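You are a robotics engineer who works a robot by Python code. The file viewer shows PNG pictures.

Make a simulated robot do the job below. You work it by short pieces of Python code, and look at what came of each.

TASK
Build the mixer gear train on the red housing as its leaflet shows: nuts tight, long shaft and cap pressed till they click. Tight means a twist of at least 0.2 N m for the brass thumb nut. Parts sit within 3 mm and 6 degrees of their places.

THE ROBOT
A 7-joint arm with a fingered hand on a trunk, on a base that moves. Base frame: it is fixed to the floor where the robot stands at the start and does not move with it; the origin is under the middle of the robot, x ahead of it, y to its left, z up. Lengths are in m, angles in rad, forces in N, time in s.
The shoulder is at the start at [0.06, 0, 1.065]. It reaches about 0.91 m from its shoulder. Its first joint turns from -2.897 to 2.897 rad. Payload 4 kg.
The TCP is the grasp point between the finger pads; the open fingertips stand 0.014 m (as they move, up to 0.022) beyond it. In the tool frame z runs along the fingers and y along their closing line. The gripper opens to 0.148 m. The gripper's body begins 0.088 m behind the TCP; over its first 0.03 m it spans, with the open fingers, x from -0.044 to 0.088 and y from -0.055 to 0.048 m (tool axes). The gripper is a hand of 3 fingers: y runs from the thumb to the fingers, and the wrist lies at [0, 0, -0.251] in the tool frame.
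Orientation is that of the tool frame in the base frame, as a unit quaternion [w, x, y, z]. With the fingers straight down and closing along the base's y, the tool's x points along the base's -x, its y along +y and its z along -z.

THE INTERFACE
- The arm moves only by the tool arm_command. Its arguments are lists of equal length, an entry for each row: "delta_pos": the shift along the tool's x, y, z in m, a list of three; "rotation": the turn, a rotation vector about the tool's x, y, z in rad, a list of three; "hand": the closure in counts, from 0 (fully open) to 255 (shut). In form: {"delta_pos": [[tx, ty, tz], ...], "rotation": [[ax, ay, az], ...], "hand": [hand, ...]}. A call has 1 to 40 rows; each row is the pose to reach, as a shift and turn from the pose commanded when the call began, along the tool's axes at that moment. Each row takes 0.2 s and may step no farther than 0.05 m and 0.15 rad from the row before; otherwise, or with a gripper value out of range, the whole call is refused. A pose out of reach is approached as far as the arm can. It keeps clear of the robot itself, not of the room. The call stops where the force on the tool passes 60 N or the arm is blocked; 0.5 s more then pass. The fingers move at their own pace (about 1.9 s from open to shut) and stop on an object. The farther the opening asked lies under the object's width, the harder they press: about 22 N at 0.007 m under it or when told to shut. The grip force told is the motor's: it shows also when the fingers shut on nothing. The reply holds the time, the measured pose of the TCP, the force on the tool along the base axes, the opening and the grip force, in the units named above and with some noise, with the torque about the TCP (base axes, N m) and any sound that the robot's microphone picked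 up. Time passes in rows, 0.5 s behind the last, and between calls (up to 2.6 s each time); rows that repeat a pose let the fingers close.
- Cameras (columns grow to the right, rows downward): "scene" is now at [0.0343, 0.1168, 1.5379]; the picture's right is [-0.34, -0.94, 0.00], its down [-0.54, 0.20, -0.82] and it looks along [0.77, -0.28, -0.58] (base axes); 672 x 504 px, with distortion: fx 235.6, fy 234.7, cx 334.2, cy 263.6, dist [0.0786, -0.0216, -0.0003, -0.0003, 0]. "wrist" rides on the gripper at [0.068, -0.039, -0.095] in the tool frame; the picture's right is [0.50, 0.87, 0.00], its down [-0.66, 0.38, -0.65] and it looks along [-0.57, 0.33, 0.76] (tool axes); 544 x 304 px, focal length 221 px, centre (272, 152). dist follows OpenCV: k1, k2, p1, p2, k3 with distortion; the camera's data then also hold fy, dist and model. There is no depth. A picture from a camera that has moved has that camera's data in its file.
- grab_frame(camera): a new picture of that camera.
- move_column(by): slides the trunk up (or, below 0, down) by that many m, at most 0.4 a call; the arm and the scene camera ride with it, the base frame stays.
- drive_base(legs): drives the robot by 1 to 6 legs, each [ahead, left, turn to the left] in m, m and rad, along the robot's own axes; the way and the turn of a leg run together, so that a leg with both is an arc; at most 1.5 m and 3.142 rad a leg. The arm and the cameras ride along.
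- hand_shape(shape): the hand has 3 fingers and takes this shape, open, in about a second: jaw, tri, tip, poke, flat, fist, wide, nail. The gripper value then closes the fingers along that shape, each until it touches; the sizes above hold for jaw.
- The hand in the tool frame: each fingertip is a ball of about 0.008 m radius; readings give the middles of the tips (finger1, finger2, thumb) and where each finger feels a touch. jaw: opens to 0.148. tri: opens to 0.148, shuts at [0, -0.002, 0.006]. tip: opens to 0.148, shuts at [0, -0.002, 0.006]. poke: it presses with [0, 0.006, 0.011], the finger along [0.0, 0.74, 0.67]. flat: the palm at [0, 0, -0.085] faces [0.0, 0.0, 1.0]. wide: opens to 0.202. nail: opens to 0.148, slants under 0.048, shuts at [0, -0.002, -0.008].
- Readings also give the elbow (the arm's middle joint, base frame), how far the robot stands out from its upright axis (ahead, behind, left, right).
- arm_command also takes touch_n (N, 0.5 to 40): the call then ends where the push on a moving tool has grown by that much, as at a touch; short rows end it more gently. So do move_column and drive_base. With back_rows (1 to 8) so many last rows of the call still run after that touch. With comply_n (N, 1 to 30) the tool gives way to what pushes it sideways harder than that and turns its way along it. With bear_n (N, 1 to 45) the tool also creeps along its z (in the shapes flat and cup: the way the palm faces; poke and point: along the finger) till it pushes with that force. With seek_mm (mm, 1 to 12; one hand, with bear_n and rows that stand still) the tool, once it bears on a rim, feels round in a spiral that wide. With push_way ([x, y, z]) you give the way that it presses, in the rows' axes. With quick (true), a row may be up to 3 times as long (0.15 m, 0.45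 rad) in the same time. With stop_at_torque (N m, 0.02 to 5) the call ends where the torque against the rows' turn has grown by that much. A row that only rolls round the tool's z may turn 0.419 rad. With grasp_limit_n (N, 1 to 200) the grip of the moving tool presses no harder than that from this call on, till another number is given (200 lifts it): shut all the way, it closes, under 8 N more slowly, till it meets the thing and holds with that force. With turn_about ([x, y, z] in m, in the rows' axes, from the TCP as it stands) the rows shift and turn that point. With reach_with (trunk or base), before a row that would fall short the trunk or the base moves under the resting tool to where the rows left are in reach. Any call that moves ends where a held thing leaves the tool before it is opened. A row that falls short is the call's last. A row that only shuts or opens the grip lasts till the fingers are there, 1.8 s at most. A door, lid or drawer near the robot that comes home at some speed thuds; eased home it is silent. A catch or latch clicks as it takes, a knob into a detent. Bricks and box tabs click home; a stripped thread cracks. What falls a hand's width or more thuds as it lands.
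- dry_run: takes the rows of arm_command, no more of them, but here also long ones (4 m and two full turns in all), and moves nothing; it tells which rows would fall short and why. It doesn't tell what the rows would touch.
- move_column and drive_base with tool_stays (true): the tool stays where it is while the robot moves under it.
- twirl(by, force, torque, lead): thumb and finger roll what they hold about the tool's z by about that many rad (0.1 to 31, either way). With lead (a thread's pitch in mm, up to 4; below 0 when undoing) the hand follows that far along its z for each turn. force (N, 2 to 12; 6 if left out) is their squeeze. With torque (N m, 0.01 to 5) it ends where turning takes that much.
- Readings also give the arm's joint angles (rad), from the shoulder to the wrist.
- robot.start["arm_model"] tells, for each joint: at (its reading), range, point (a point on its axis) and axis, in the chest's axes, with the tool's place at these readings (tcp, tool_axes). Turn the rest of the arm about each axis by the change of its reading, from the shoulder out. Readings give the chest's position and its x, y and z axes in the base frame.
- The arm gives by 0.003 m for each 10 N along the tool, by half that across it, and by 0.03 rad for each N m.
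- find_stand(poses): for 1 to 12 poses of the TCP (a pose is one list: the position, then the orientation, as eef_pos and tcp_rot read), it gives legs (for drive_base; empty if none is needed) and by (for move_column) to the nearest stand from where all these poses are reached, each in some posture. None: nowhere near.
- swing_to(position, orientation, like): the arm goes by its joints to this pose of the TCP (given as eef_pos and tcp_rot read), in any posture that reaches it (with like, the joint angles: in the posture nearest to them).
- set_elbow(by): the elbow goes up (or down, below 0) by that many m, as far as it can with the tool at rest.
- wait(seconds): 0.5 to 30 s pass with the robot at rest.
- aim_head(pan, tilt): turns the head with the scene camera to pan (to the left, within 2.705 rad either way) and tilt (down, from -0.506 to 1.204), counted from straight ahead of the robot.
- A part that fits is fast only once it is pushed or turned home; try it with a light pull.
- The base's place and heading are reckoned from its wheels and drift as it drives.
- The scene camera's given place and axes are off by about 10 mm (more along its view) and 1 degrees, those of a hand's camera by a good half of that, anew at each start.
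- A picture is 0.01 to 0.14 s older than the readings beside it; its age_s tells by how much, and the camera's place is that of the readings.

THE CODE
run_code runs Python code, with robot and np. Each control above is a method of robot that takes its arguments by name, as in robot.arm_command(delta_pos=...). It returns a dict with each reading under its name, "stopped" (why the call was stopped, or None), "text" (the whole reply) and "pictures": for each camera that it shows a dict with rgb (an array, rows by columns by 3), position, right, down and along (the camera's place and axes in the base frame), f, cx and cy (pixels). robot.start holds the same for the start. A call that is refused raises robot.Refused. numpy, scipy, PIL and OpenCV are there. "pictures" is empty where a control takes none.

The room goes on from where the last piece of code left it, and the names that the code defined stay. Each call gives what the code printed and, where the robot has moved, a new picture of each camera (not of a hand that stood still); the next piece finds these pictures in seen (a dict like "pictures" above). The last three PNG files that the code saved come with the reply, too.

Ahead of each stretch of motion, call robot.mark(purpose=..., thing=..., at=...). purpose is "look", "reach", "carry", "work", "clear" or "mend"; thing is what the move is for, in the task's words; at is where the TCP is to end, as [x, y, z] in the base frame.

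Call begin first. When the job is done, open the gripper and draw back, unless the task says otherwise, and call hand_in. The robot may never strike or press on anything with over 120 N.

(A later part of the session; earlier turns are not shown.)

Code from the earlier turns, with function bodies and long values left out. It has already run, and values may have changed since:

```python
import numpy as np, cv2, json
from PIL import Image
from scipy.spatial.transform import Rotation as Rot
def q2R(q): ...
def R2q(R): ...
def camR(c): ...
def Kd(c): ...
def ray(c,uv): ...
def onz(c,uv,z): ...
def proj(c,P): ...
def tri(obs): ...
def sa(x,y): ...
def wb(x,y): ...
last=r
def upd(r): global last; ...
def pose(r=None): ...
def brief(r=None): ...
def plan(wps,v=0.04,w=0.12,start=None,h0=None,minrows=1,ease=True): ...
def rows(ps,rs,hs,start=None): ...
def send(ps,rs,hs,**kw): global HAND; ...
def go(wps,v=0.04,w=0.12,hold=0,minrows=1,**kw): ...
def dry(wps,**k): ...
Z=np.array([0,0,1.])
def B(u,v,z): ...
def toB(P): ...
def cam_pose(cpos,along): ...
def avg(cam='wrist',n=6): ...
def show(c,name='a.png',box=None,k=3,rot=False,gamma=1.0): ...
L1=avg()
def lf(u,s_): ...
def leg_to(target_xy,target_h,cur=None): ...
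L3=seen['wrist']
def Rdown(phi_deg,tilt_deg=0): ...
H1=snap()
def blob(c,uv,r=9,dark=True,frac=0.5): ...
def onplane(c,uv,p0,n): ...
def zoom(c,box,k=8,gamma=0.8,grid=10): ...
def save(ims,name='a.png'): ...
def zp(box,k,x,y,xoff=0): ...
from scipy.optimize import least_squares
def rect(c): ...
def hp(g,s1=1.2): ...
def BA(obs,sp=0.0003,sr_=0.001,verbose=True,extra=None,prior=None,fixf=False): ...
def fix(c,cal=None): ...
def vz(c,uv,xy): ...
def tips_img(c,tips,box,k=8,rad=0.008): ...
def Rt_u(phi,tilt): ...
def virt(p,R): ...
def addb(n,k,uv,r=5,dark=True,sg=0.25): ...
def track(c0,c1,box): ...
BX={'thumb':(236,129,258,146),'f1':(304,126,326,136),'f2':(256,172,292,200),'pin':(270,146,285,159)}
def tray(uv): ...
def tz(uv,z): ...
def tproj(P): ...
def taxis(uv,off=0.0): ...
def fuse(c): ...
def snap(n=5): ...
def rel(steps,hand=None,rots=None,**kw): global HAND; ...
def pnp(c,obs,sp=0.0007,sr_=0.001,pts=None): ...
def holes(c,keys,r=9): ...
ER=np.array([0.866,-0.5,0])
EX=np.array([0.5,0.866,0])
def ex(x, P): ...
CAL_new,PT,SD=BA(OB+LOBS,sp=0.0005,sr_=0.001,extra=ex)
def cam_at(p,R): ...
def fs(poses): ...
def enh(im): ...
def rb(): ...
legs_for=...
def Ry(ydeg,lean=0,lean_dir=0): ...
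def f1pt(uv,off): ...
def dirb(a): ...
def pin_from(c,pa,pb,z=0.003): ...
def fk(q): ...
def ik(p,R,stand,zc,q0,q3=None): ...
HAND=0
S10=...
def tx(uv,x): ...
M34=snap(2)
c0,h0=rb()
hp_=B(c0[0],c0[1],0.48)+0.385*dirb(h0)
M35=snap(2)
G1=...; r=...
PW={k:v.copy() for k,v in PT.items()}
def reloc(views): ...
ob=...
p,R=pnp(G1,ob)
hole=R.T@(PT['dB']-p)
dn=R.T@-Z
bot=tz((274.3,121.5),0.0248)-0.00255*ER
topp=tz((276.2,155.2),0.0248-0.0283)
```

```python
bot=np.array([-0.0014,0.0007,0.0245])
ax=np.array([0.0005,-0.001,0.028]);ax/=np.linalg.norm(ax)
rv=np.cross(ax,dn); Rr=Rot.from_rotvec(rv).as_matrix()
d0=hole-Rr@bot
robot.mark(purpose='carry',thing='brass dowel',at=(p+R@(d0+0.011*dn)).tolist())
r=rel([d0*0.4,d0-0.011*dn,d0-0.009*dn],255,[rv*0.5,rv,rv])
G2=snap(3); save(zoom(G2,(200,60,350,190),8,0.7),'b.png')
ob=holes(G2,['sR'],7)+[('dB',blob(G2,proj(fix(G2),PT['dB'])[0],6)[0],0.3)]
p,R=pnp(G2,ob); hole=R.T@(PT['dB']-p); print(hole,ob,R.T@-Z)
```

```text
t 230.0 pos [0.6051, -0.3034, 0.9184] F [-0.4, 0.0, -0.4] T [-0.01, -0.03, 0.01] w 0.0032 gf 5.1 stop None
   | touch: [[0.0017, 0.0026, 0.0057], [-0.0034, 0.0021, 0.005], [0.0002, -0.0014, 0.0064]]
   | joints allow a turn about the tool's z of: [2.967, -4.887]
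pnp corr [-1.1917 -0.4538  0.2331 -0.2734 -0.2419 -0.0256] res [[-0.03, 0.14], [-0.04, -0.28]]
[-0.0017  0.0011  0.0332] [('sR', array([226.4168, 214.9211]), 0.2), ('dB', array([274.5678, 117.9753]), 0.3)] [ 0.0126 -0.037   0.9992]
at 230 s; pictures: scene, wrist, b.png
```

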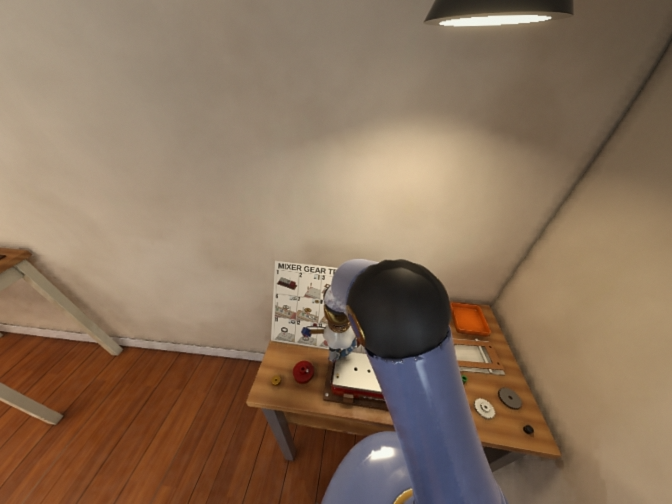

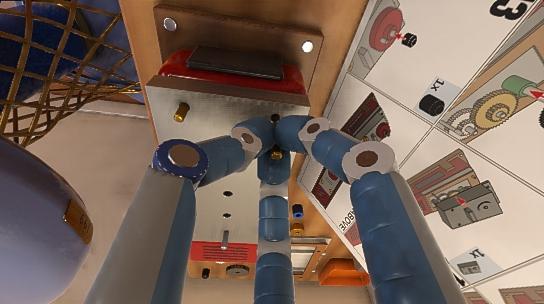

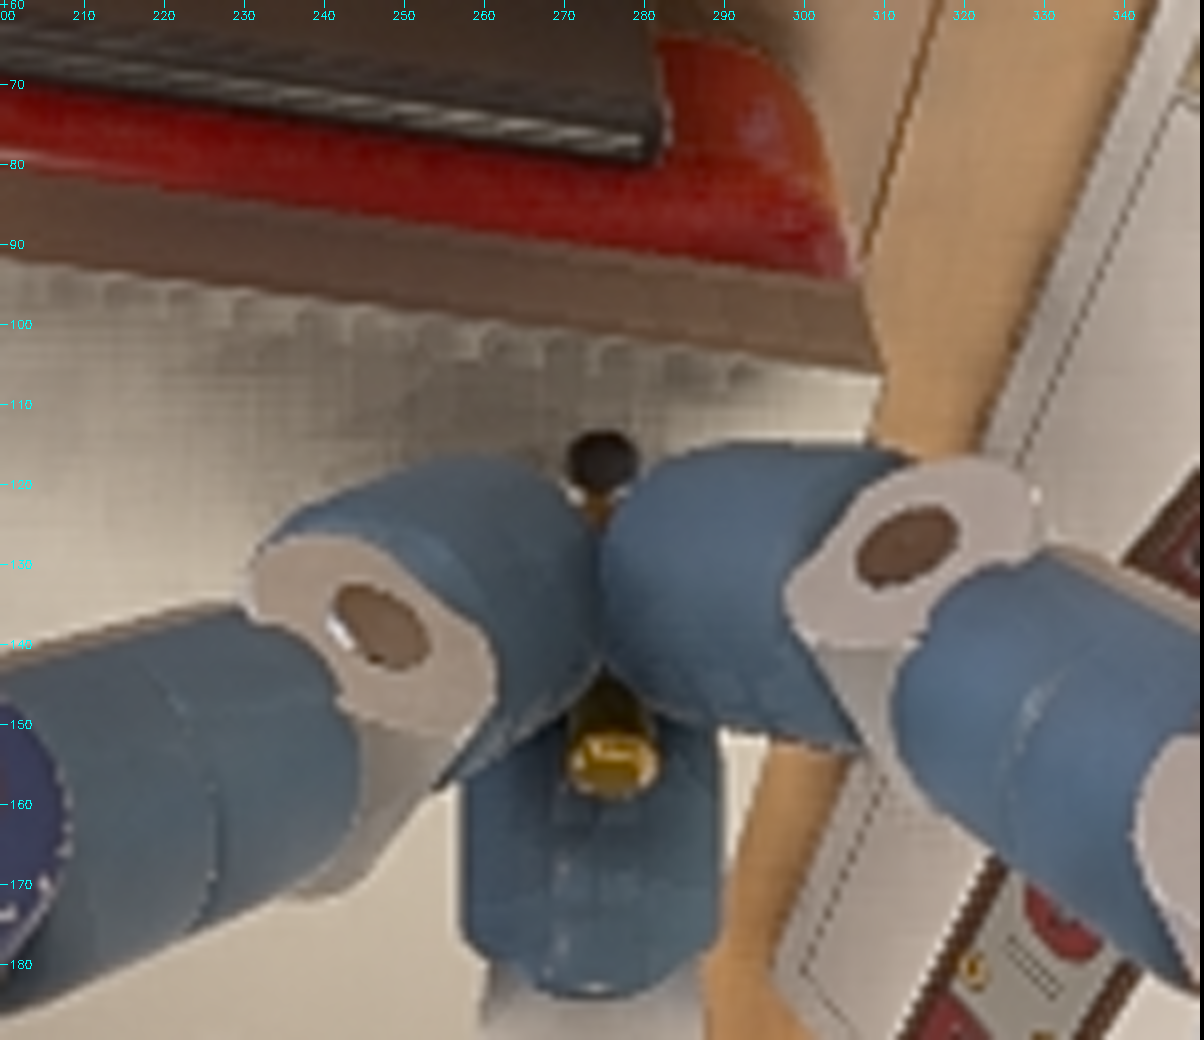

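```python
print(HAND, pose())
print(last['text'])
```

```text
255 (array([ 0.6051, -0.3034,  0.9184]), array([[-0.7016,  0.7118,  0.0337],
       [ 0.7125,  0.7014,  0.0184],
       [-0.0106,  0.0369, -0.9993]]))
t: 230.0
eef_pos: [0.6051, -0.3034, 0.9184]
tcp_rot: [0.012, 0.386, 0.922, 0.015]
ft_force: [-0.4, 0.0, -0.4]
torque: [-0.01, -0.03, 0.01]
gripper_width: 0.0032
gripper_force: 5.1
shape: tip
fingertips: [[0.0079, 0.0038, 0.0058], [-0.0081, 0.0042, 0.0067], [0.0002, -0.0075, 0.0048]]
touch: [[0.0017, 0.0026, 0.0057], [-0.0034, 0.0021, 0.005], [0.0002, -0.0014, 0.0064]]
joint angles: [-0.843, 0.464, -0.346, 2.07, 0.199, 0.627, 0.733]
elbow: [0.5838, -0.5356, 1.4054]
joints allow a turn about the tool's z of: [2.967, -4.887]
trunk travel left (down, up): [-0.555, 0.035]
robot x, y, heading: [0.6163, -0.7565, 1.14]
stands out: [0.454, 0.324, 0.337, 0.318]
chest position: [0.6197, -0.7577, 1.1196]
chest axes: [[0.4166, 0.9091, 0.0001], [-0.9091, 0.4166, -0.0002], [-0.0002, 0.0, 1.0]]
head pan, tilt: [0.148, 0.698]
at 230 s; pictures: none, as the robot has not moved
```

```python
G3=snap(5)
ob=holes(G3,['sL','sM','dB']) if False else None
im=zoom(G3,(200,50,350,190),6,0.8)
for P,col in [(hole,(255,0,0)),(bot,(0,255,0))]:
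    q=tproj(P)[0]; cv2.circle(im,(int((q[0]-200+0.5)*6),int((q[1]-50+0.5)*6)),3,col,-1)
save(im,'a.png'); show(G3,'b.png',k=2)
print(hole,bot,R.T@-Z, ER, EX)
```

```text
[-0.0017  0.0011  0.0332] [-0.0014  0.0007  0.0245] [ 0.0126 -0.037   0.9992] [ 0.866 -0.5    0.   ] [0.5   0.866 0.   ]
at 230 s; pictures: a.png, b.png
```

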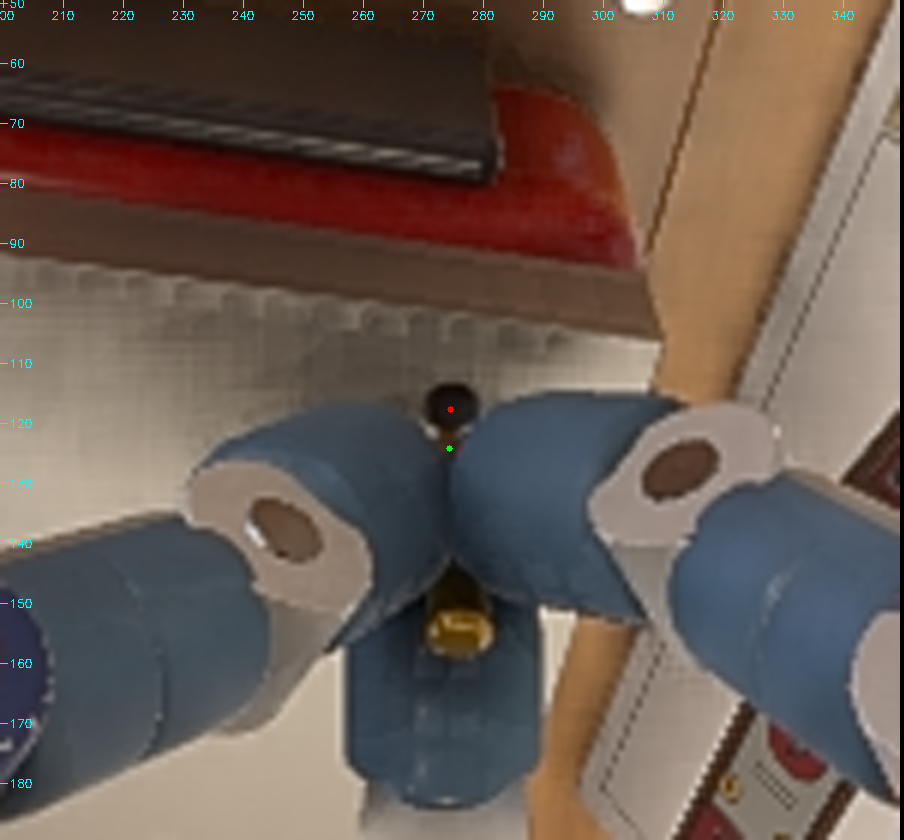

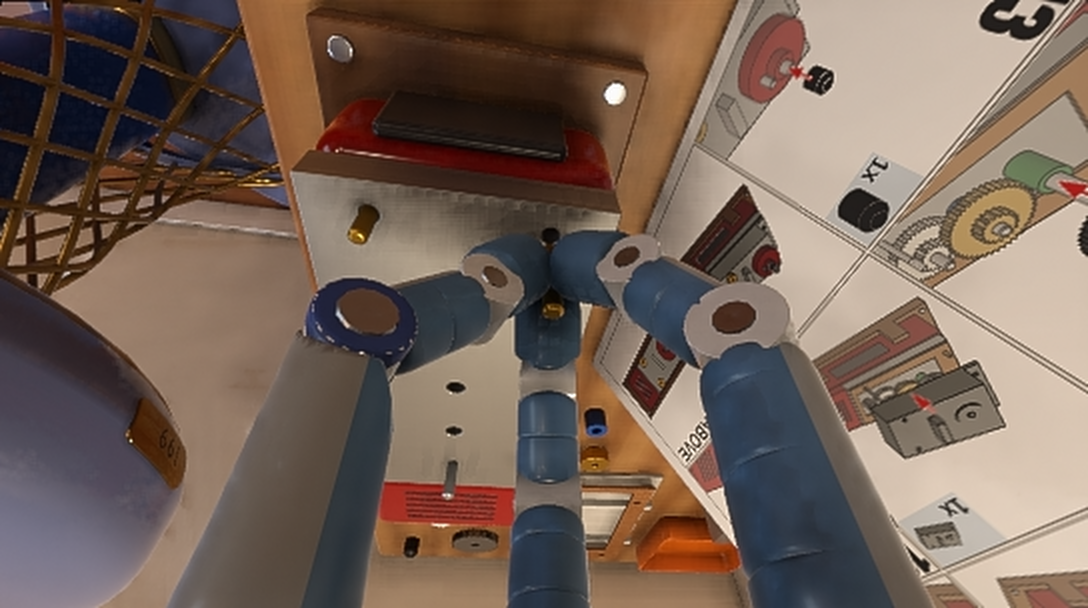

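```python
dn=R.T@-Z
robot.mark(purpose='carry',thing='brass dowel',at=(pose()[0]-Z*0.018).tolist())
ds=[0.003,0.006,0.0075,0.009,0.0105,0.012,0.0135,0.015,0.0165,0.018]
p0=pose()[0]
rel([EX*0.0004+dn*d for d in ds],touch_n=3)
print(pose()[0]-p0)
G4=snap(5); save(zoom(G4,(200,70,350,200),6,0.8),'a.png')
```

```text
t 232.3 pos [0.606, -0.3045, 0.901] F [-0.1, -0.1, 1.2] T [0.01, 0.01, 0.0] w 0.0017 gf 3.5 stop None
   | touch: [[0.0029, 0.0018, 0.0068], [-0.0027, 0.0023, 0.0059], [0.0002, -0.0018, 0.0049]]
   | joints allow a turn about the tool's z of: [2.967, -4.887]
[ 0.0009 -0.0011 -0.0174]
at 232 s; pictures: scene, wrist, a.png
```

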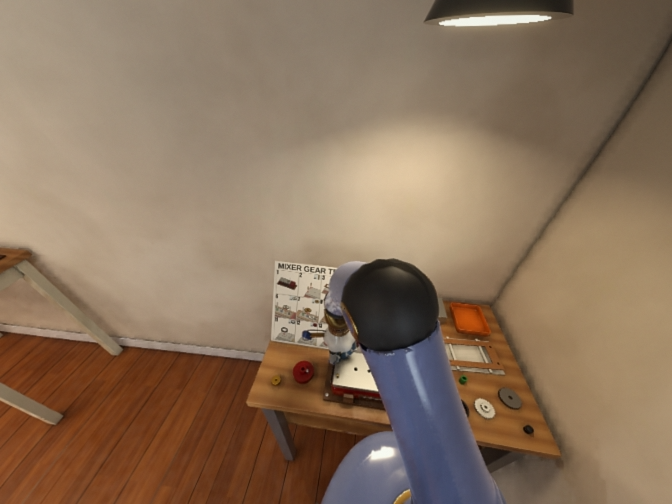

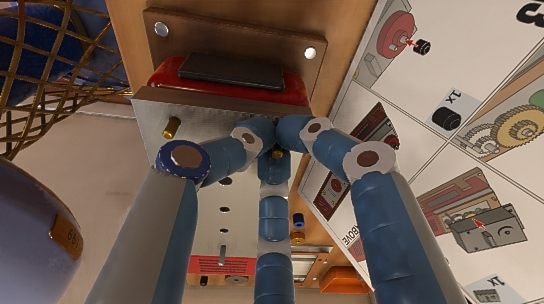

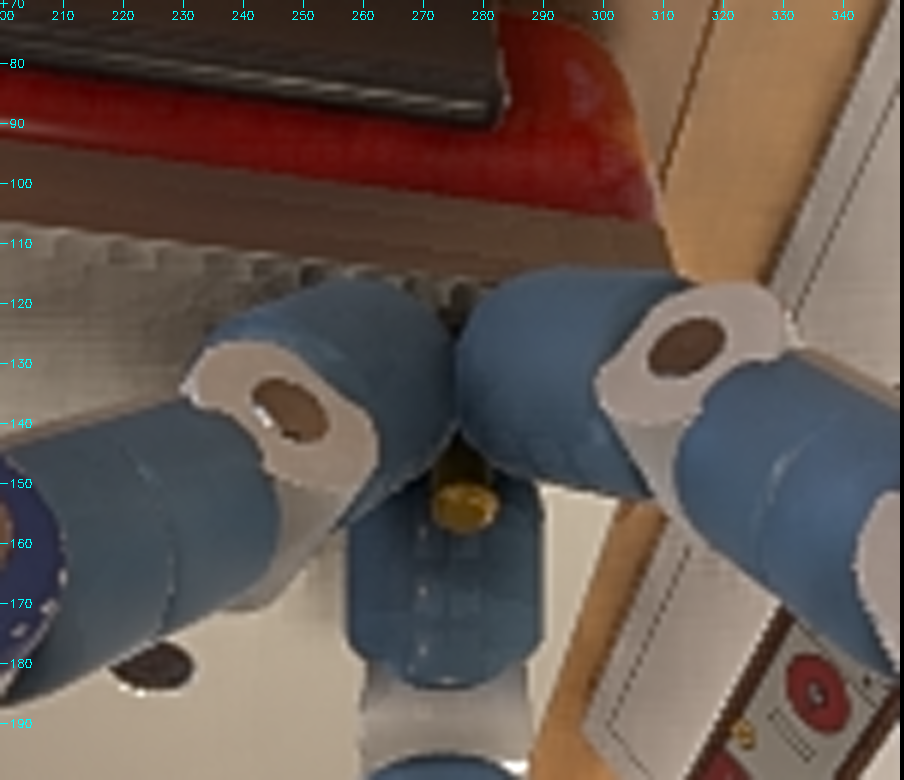

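```python
S=avg('scene',8)
save(zoom(S,(430,295,540,445),7,0.9),'a.png')
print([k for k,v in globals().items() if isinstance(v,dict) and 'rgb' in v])
```

```text
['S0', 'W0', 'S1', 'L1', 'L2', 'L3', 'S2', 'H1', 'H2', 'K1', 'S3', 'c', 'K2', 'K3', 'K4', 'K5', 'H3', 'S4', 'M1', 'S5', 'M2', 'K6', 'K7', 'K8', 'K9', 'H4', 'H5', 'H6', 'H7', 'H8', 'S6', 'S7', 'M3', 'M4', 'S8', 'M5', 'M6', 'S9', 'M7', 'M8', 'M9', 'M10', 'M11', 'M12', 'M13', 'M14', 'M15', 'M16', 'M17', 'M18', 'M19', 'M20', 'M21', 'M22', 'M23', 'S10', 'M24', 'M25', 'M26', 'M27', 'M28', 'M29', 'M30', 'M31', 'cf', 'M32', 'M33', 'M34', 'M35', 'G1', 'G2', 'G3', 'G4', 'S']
at 232 s; pictures: a.png
```

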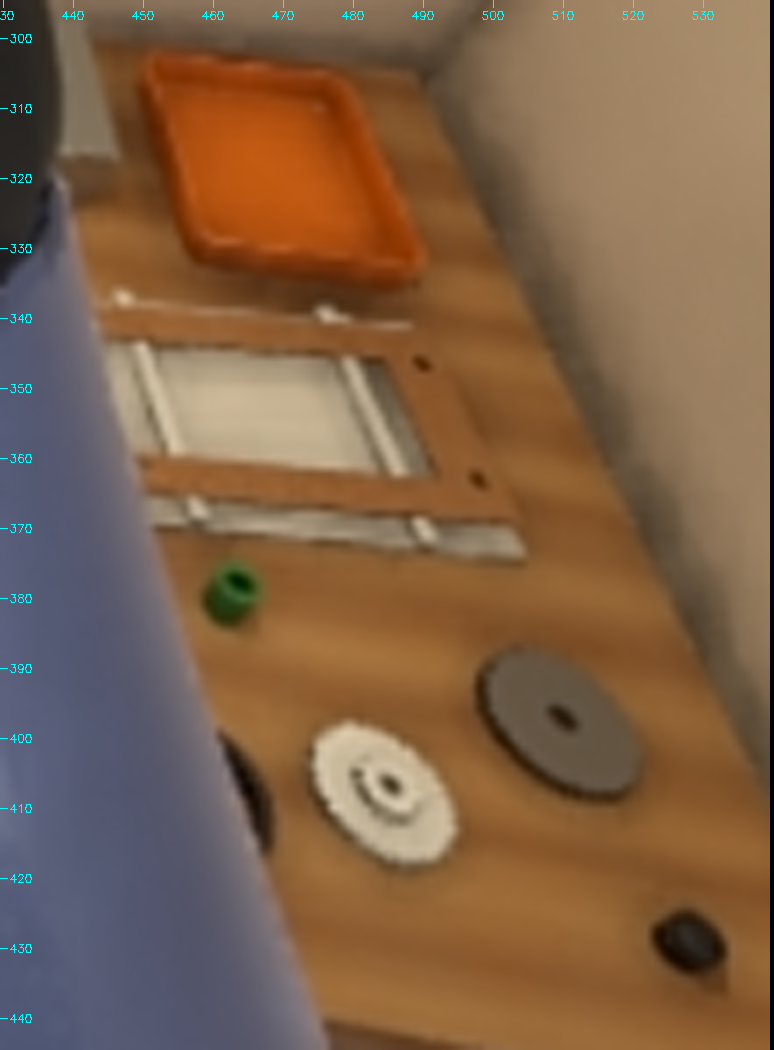

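```python
for uv in [(489.8,346.5),(498,363.3),(492.5,342),(503.5,369),(484.5,345.5),(492.5,362.8)]:
    for z in (0.81,0.82): print(uv,z,toB(onz(S,uv,z)).round(4))
th=[]
for n in ['L1','L2','L3','S1','S2','S3','S4','S5','S10','K1','H1','H2']:
    c=globals()[n]; im=np.clip(c['rgb'],0,255).astype(np.uint8); im=cv2.resize(im,(480,int(480*im.shape[0]/im.shape[1]))); im=np.pad(im,((0,360-im.shape[0]),(0,0),(0,0))).copy(); cv2.putText(im,n,(5,20),0,0.7,(0,255,255),2); th.append(im)
Image.fromarray(np.vstack([np.hstack(th[i:i+4]) for i in (0,4,8)])).save('a.png')
```

```text
(489.8, 346.5) 0.81 [0.7511 0.2992 0.81  ]
(489.8, 346.5) 0.82 [0.7451 0.2921 0.82  ]
(498, 363.3) 0.81 [0.7561 0.2389 0.81  ]
(498, 363.3) 0.82 [0.75   0.2326 0.82  ]
(492.5, 342) 0.81 [0.7663 0.3197 0.81  ]
(492.5, 342) 0.82 [0.7601 0.3124 0.82  ]
(503.5, 369) 0.81 [0.7661 0.2216 0.81  ]
(503.5, 369) 0.82 [0.7599 0.2156 0.82  ]
(484.5, 345.5) 0.81 [0.7346 0.2999 0.81  ]
(484.5, 345.5) 0.82 [0.7288 0.2928 0.82  ]
(492.5, 362.8) 0.81 [0.7393 0.2374 0.81  ]
(492.5, 362.8) 0.82 [0.7335 0.2311 0.82  ]
at 232 s; pictures: a.png
```

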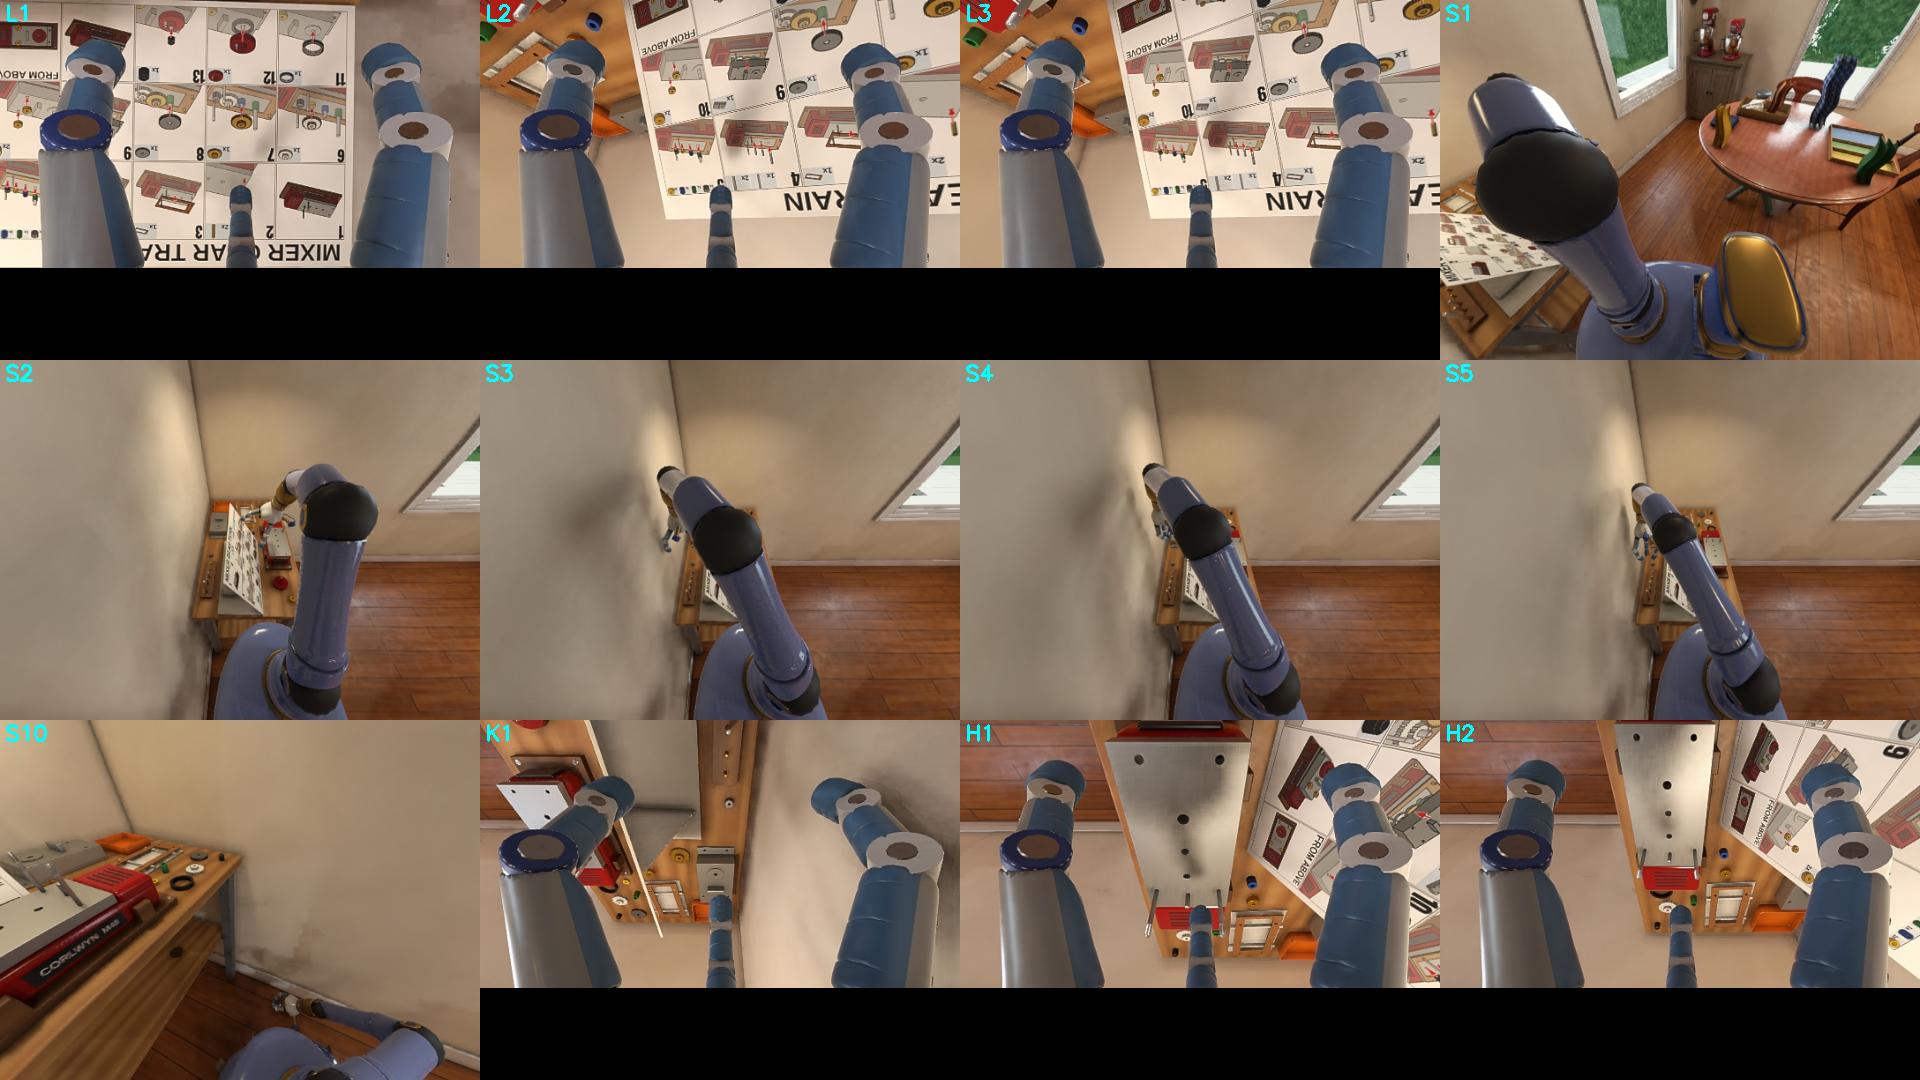

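```python
show(L1,'a.png',box=(130,165,240,260),k=9,rot=True)
save([zoom(H1,(295,195,385,275),9,0.8),zoom(L3,(0,20,110,160),6,0.8)],'b.png')
save([zoom(S10,(130,150,290,240),9,0.8)],'c.png')
```

```text
at 232 s; pictures: a.png, b.png, c.png
```

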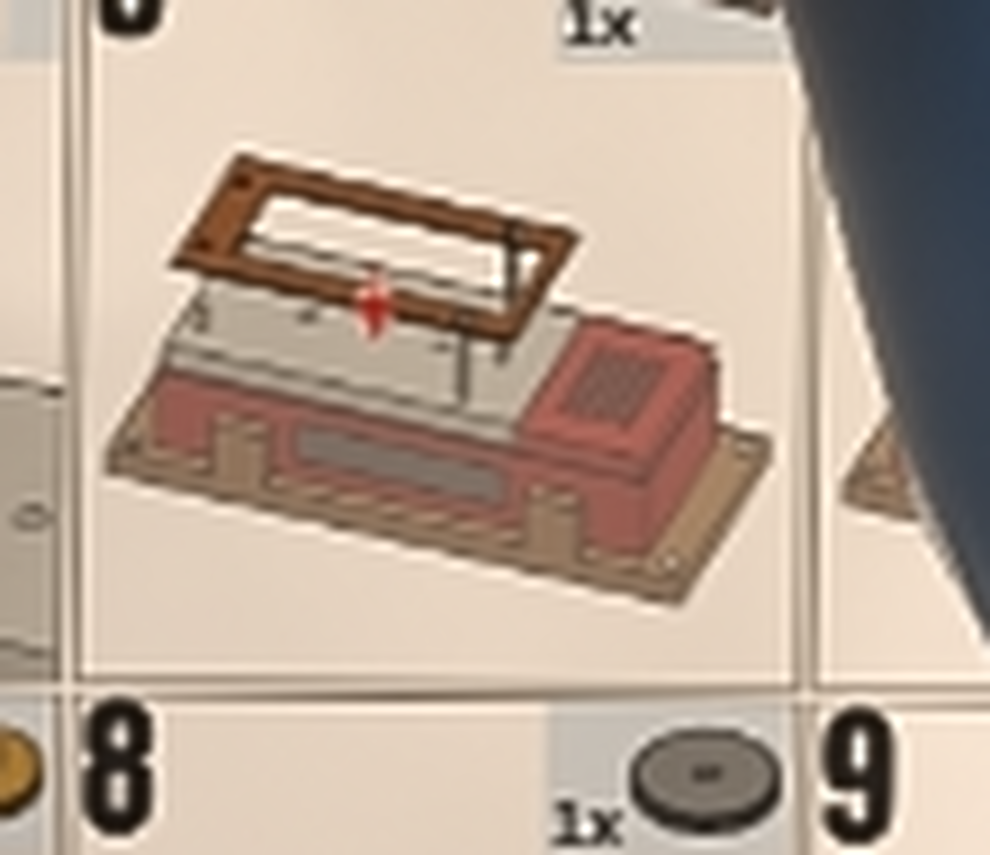

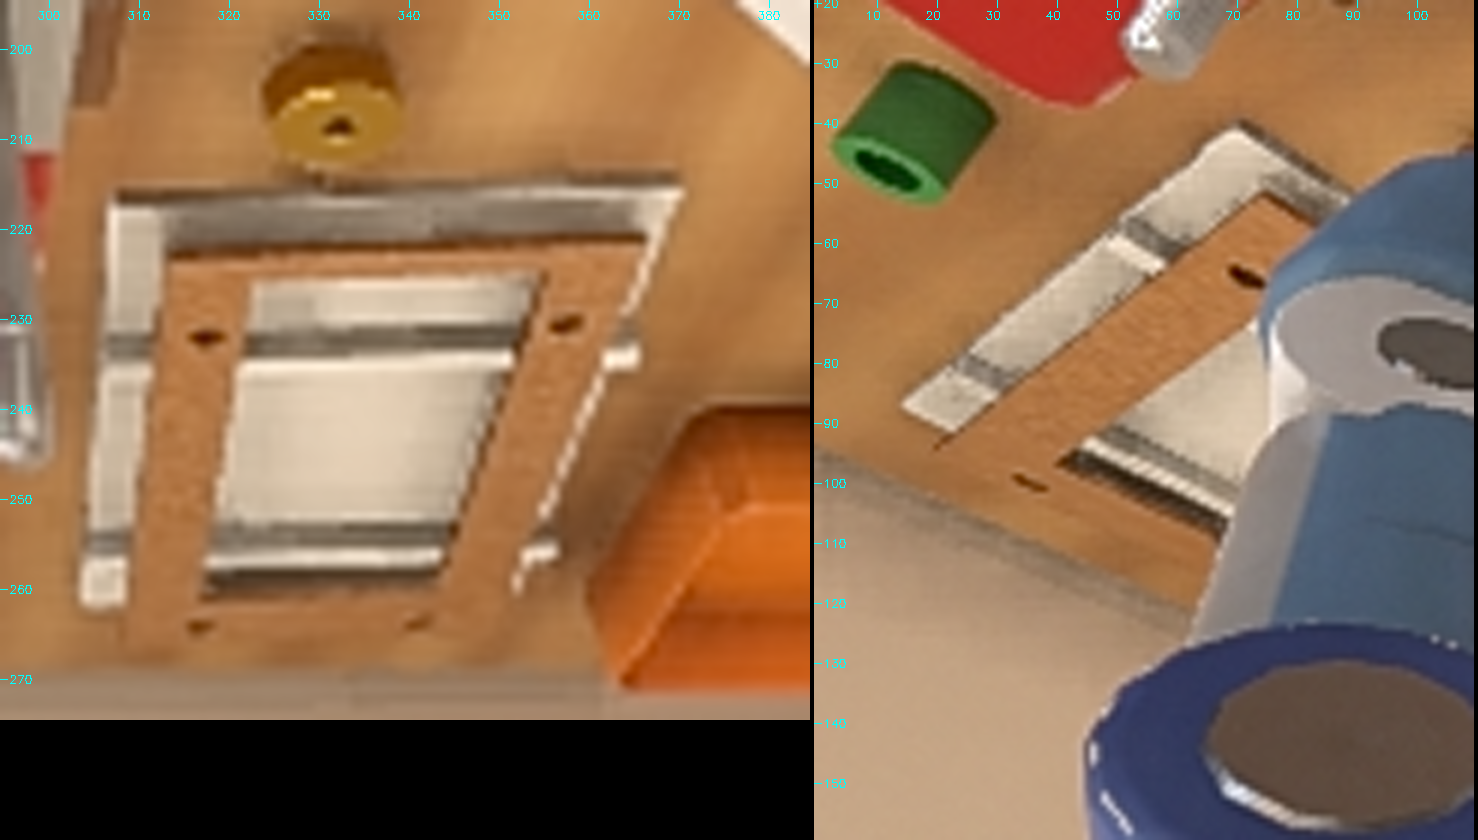

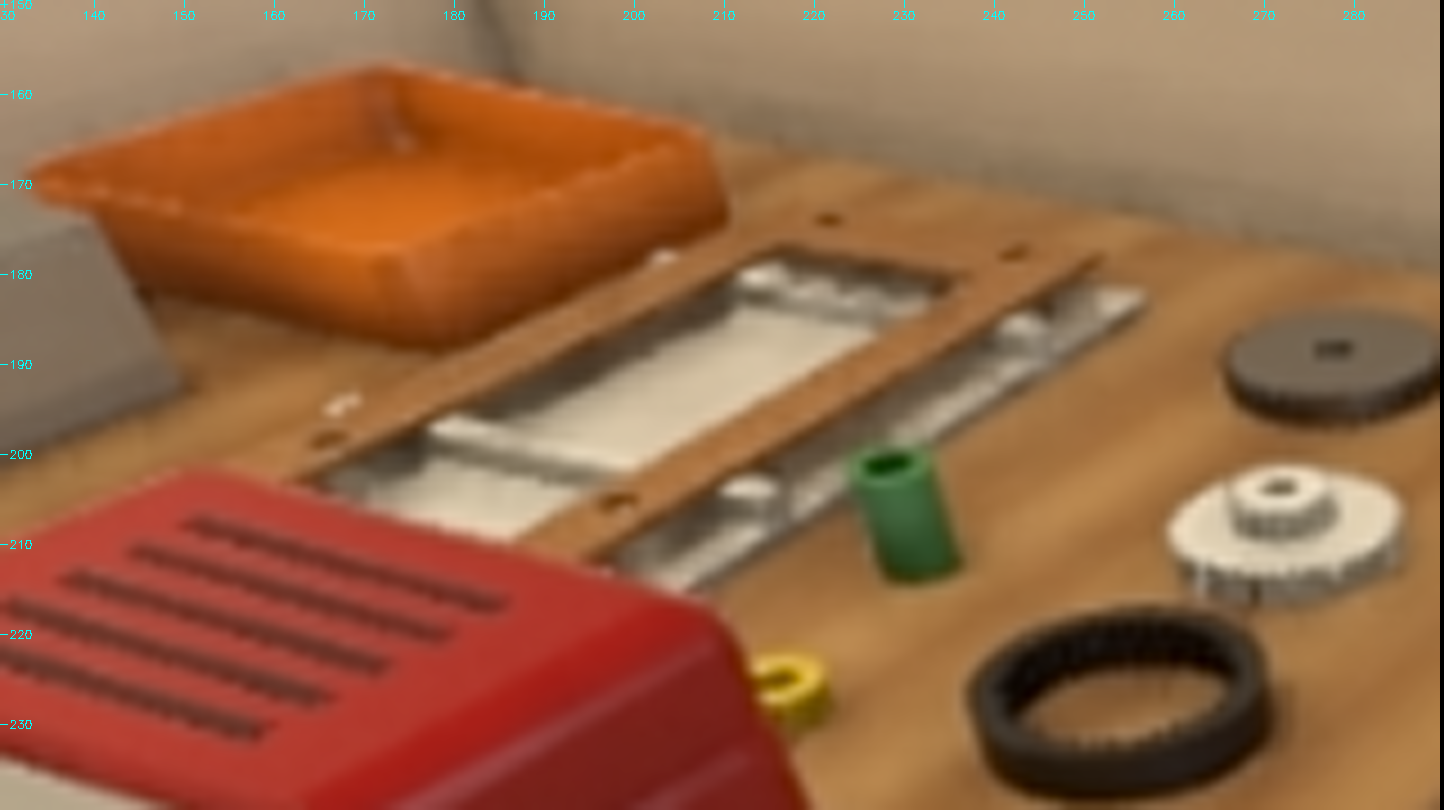

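```python
p0,R0=pose()
robot.mark(purpose='clear',thing='brass dowel',at=(p0+Z*0.045).tolist())
rel([dn*0.0005,dn*0.0005,dn*0.0,-dn*0.008,-dn*0.025,-dn*0.045],hand=[235,215,190,170,150,130])
G5=snap(5); show(G5,'a.png',k=2.5)
```

```text
t 235.6 pos [0.6055, -0.304, 0.9474] F [-0.1, 0.1, -0.2] T [-0.02, -0.01, -0.02] w 0.0699 gf 0.1 stop None
   | joints allow a turn about the tool's z of: [2.967, -4.887]
at 236 s; pictures: scene, wrist, a.png
```

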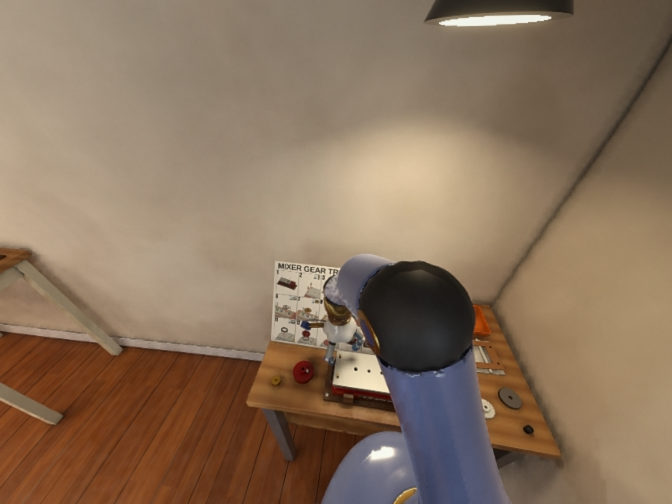

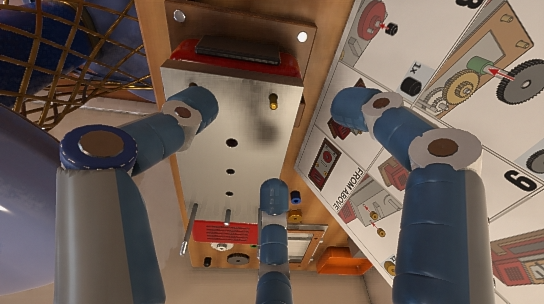

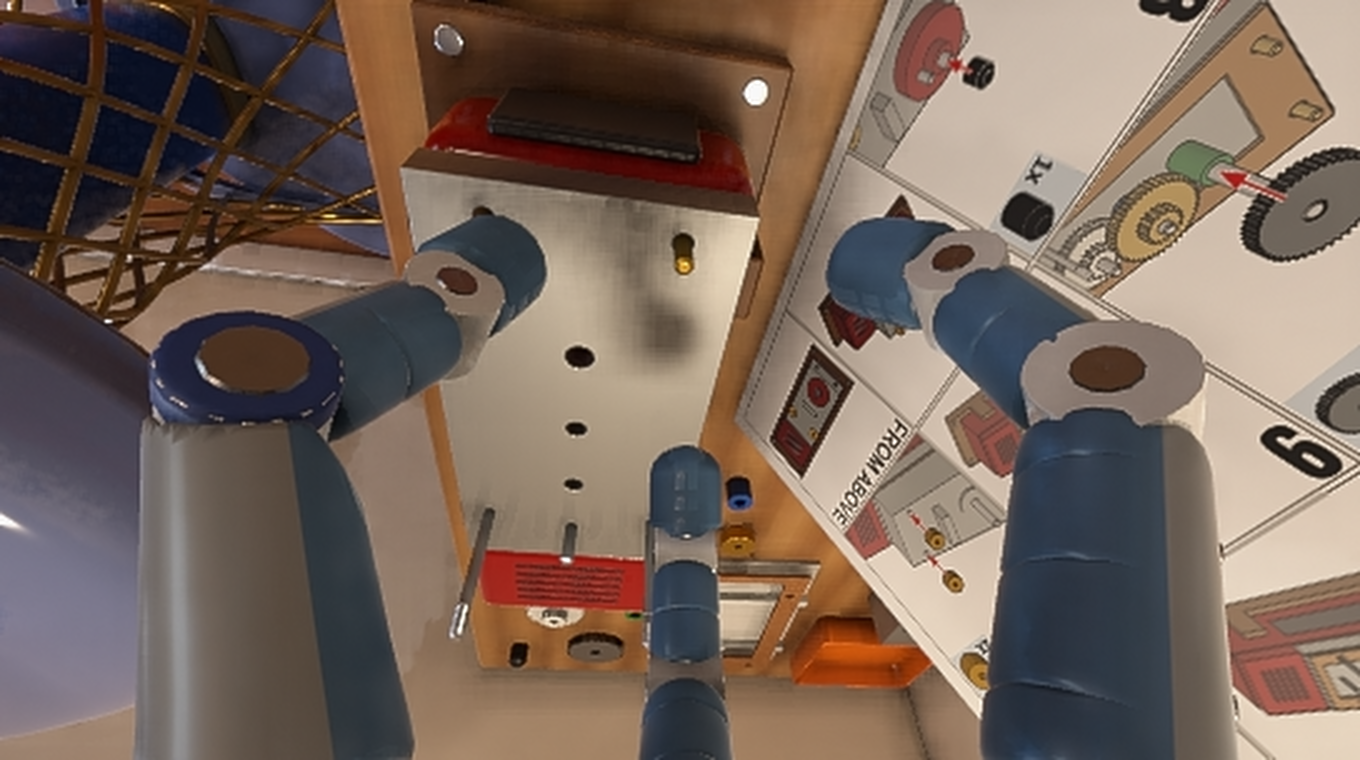

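```python
ob=holes(G5,['sL','sM','sR'],r=8)
p,R=pnp(G5,ob)
c=virt(p,R)
for h in (0.011,0.013,0.015,0.017): print(h,proj(c,PT['dB']+Z*h))
print(proj(c,PT['dB']))
save(zoom(G5,(255,80,295,120),16,0.8,5),'a.png')
GC=B(0.662,0.262,0.815)
wps=[(B(0.29,0.11,0.995),Rdown(-25),100),(B(0.45,0.12,1.01),Rdown(-80),40),(B(0.60,0.22,0.98),Rdown(-135),0),(B(0.662,0.28,0.915),Rdown(-150),0)]
print(dry(wps))
```

```text
pnp corr [-0.5676 -0.2393 -0.467   0.0371  0.154  -0.1502] res [[0.01, -0.01], [-0.02, -0.01], [-0.03, -0.04]]
0.011 [[273.1315 104.0963]]
0.013 [[273.2149 105.506 ]]
0.015 [[273.2999 106.9416]]
0.017 [[273.3864 108.4037]]
[[272.698   96.7748]]
every row is in reach
fingertips at the last pose, as now bent (base frame): [[1.073, -0.373, 0.909], [1.006, -0.342, 0.909], [1.068, -0.298, 0.909]]
{'stopped': None, 'text': 'every row is in reach\nfingertips at the last pose, as now bent (base frame): [[1.073, -0.373, 0.909], [1.006, -0.342, 0.909], [1.068, -0.298, 0.909]]', 'every row is in reach': '', 'fingertips at the last pose, as now bent (base frame)': [[1.073, -0.373, 0.909], [1.006, -0.342, 0.909], [1.068, -0.298, 0.909]], 'pictures': {}}
at 236 s; pictures: scene, wrist, a.png
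```

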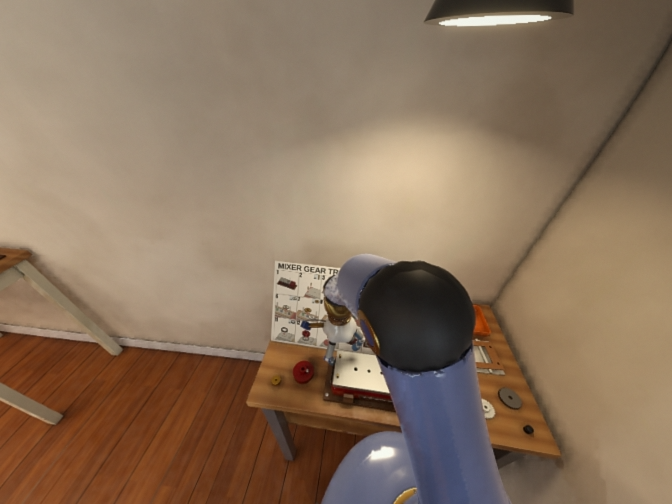

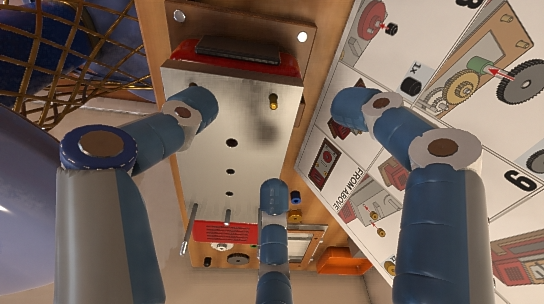

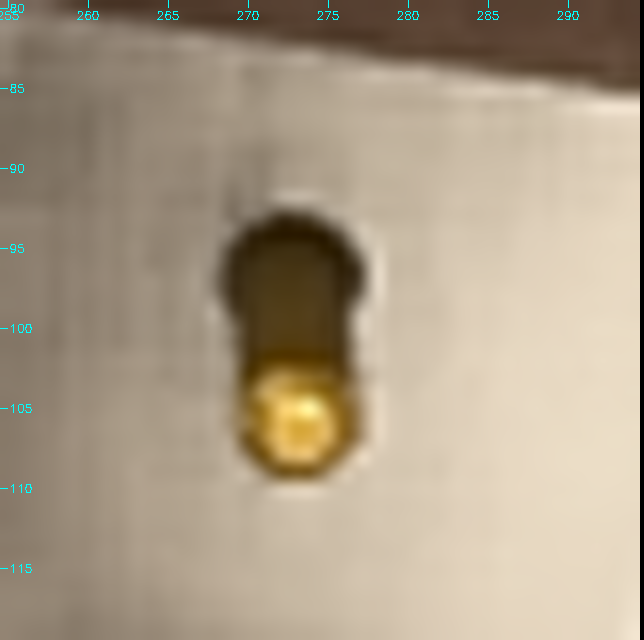

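```python
robot.mark(purpose='reach',thing='gasket',at=B(0.662,0.28,0.815).tolist())
go(wps,v=0.04,w=0.135)
G6=snap(5); show(G6,'a.png',k=3)
```

```text
t 240.7 pos [1.0481, -0.3369, 0.9153] F [-0.3, 0.4, 0.0] T [0.04, 0.03, -0.01] w 0.1458 gf 0.0 stop None
   | joints allow a turn about the tool's z of: [0.873, -6.283]
at 241 s; pictures: scene, wrist, a.png
```

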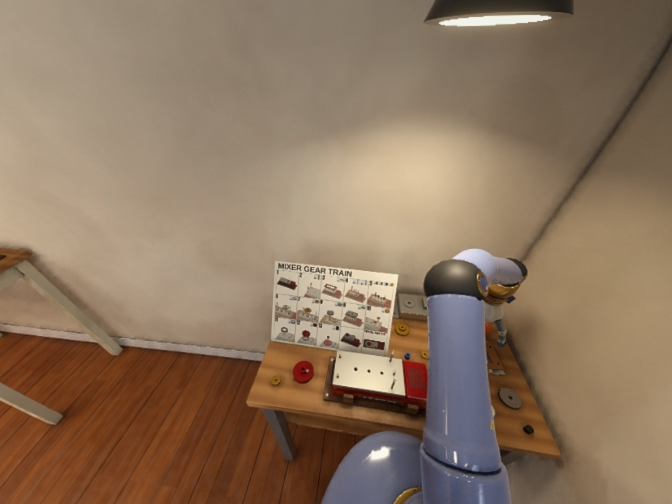

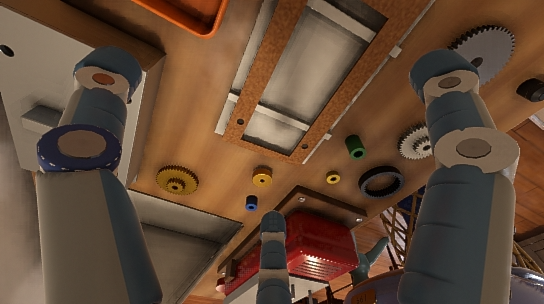

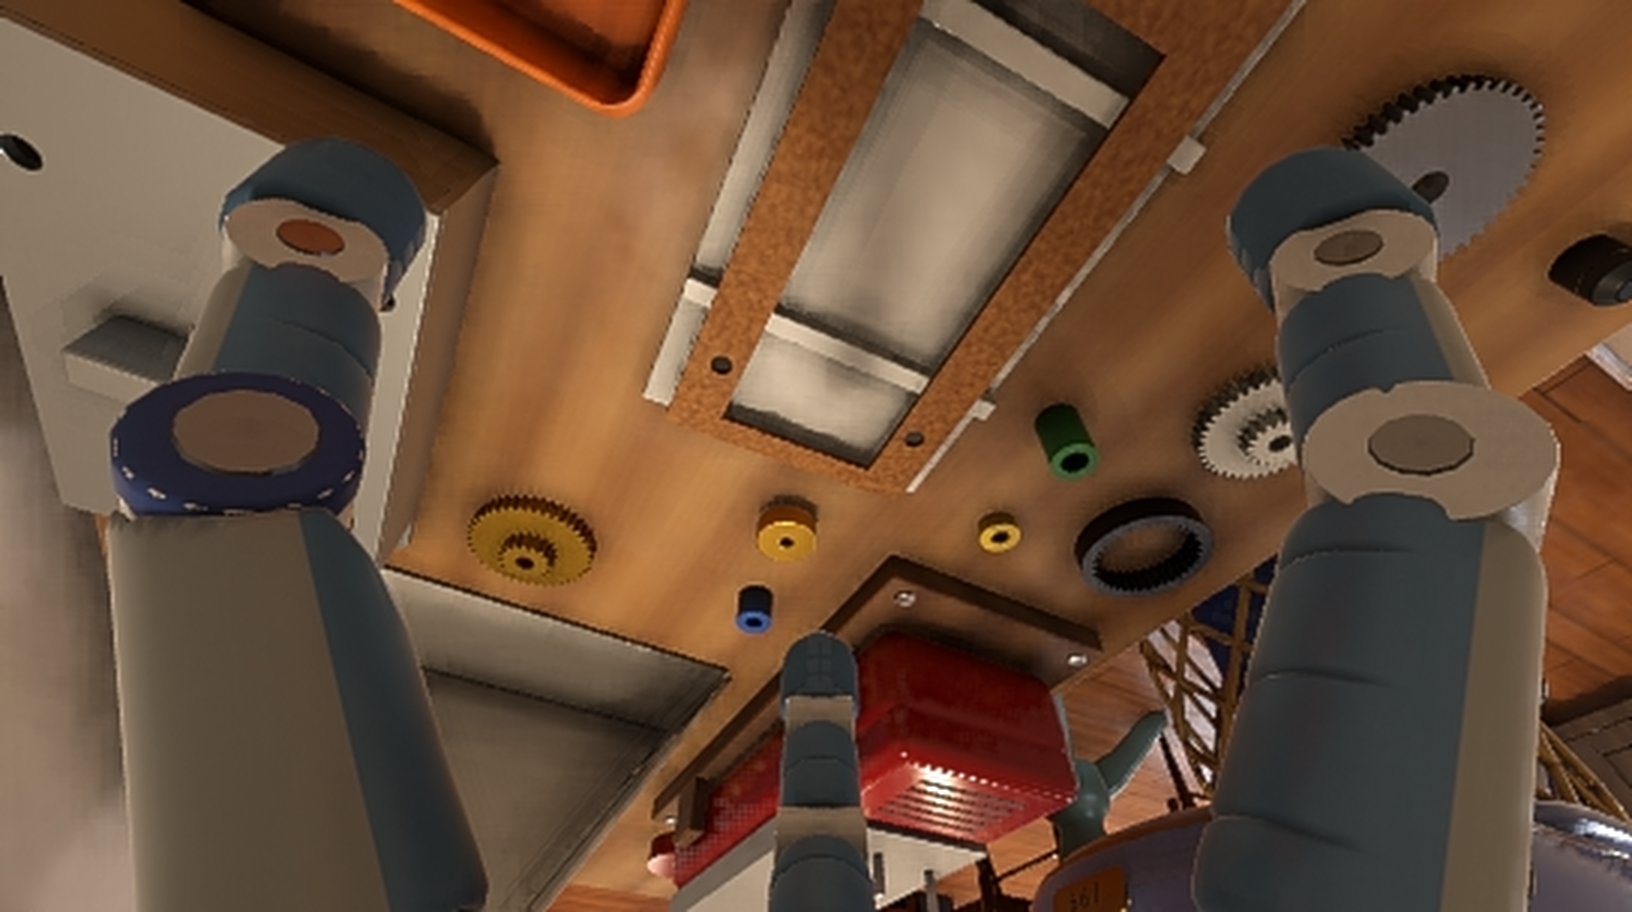

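```python
c6=fix(G6)
h1=blob(G6,wb(721,365),6)[0];h2=blob(G6,wb(914,439),6)[0]
print(h1,h2,blob(G6,wb(721,365),6)[1])
for z in (0.81,0.815,0.82,0.825):
    a,b=onz(c6,h1,z),onz(c6,h2,z);print(z,toB(a),toB(b),np.linalg.norm(a-b))
print('studs',np.linalg.norm(PW['studF_top']-PW['studB_top']))
save([zoom(G5,(280,215,335,275),14,0.8,5),zoom(G6,(205,85,345,175),8,0.8)],'a.png')
```

```text
[240.0319 121.3826] [304.3281 146.049 ] [6.0598 7.2627]
0.81 [0.5981 0.2845 0.81  ] [0.6051 0.2039 0.81  ] 0.08094398677310596
0.815 [0.6013 0.2855 0.815 ] [0.6082 0.2069 0.815 ] 0.07893566669114273
0.82 [0.6045 0.2865 0.82  ] [0.6113 0.2098 0.82  ] 0.07692734660917942
0.825 [0.6078 0.2874 0.825 ] [0.6143 0.2128 0.825 ] 0.07491902652721612
studs 0.07834863661802133
at 241 s; pictures: a.png
```

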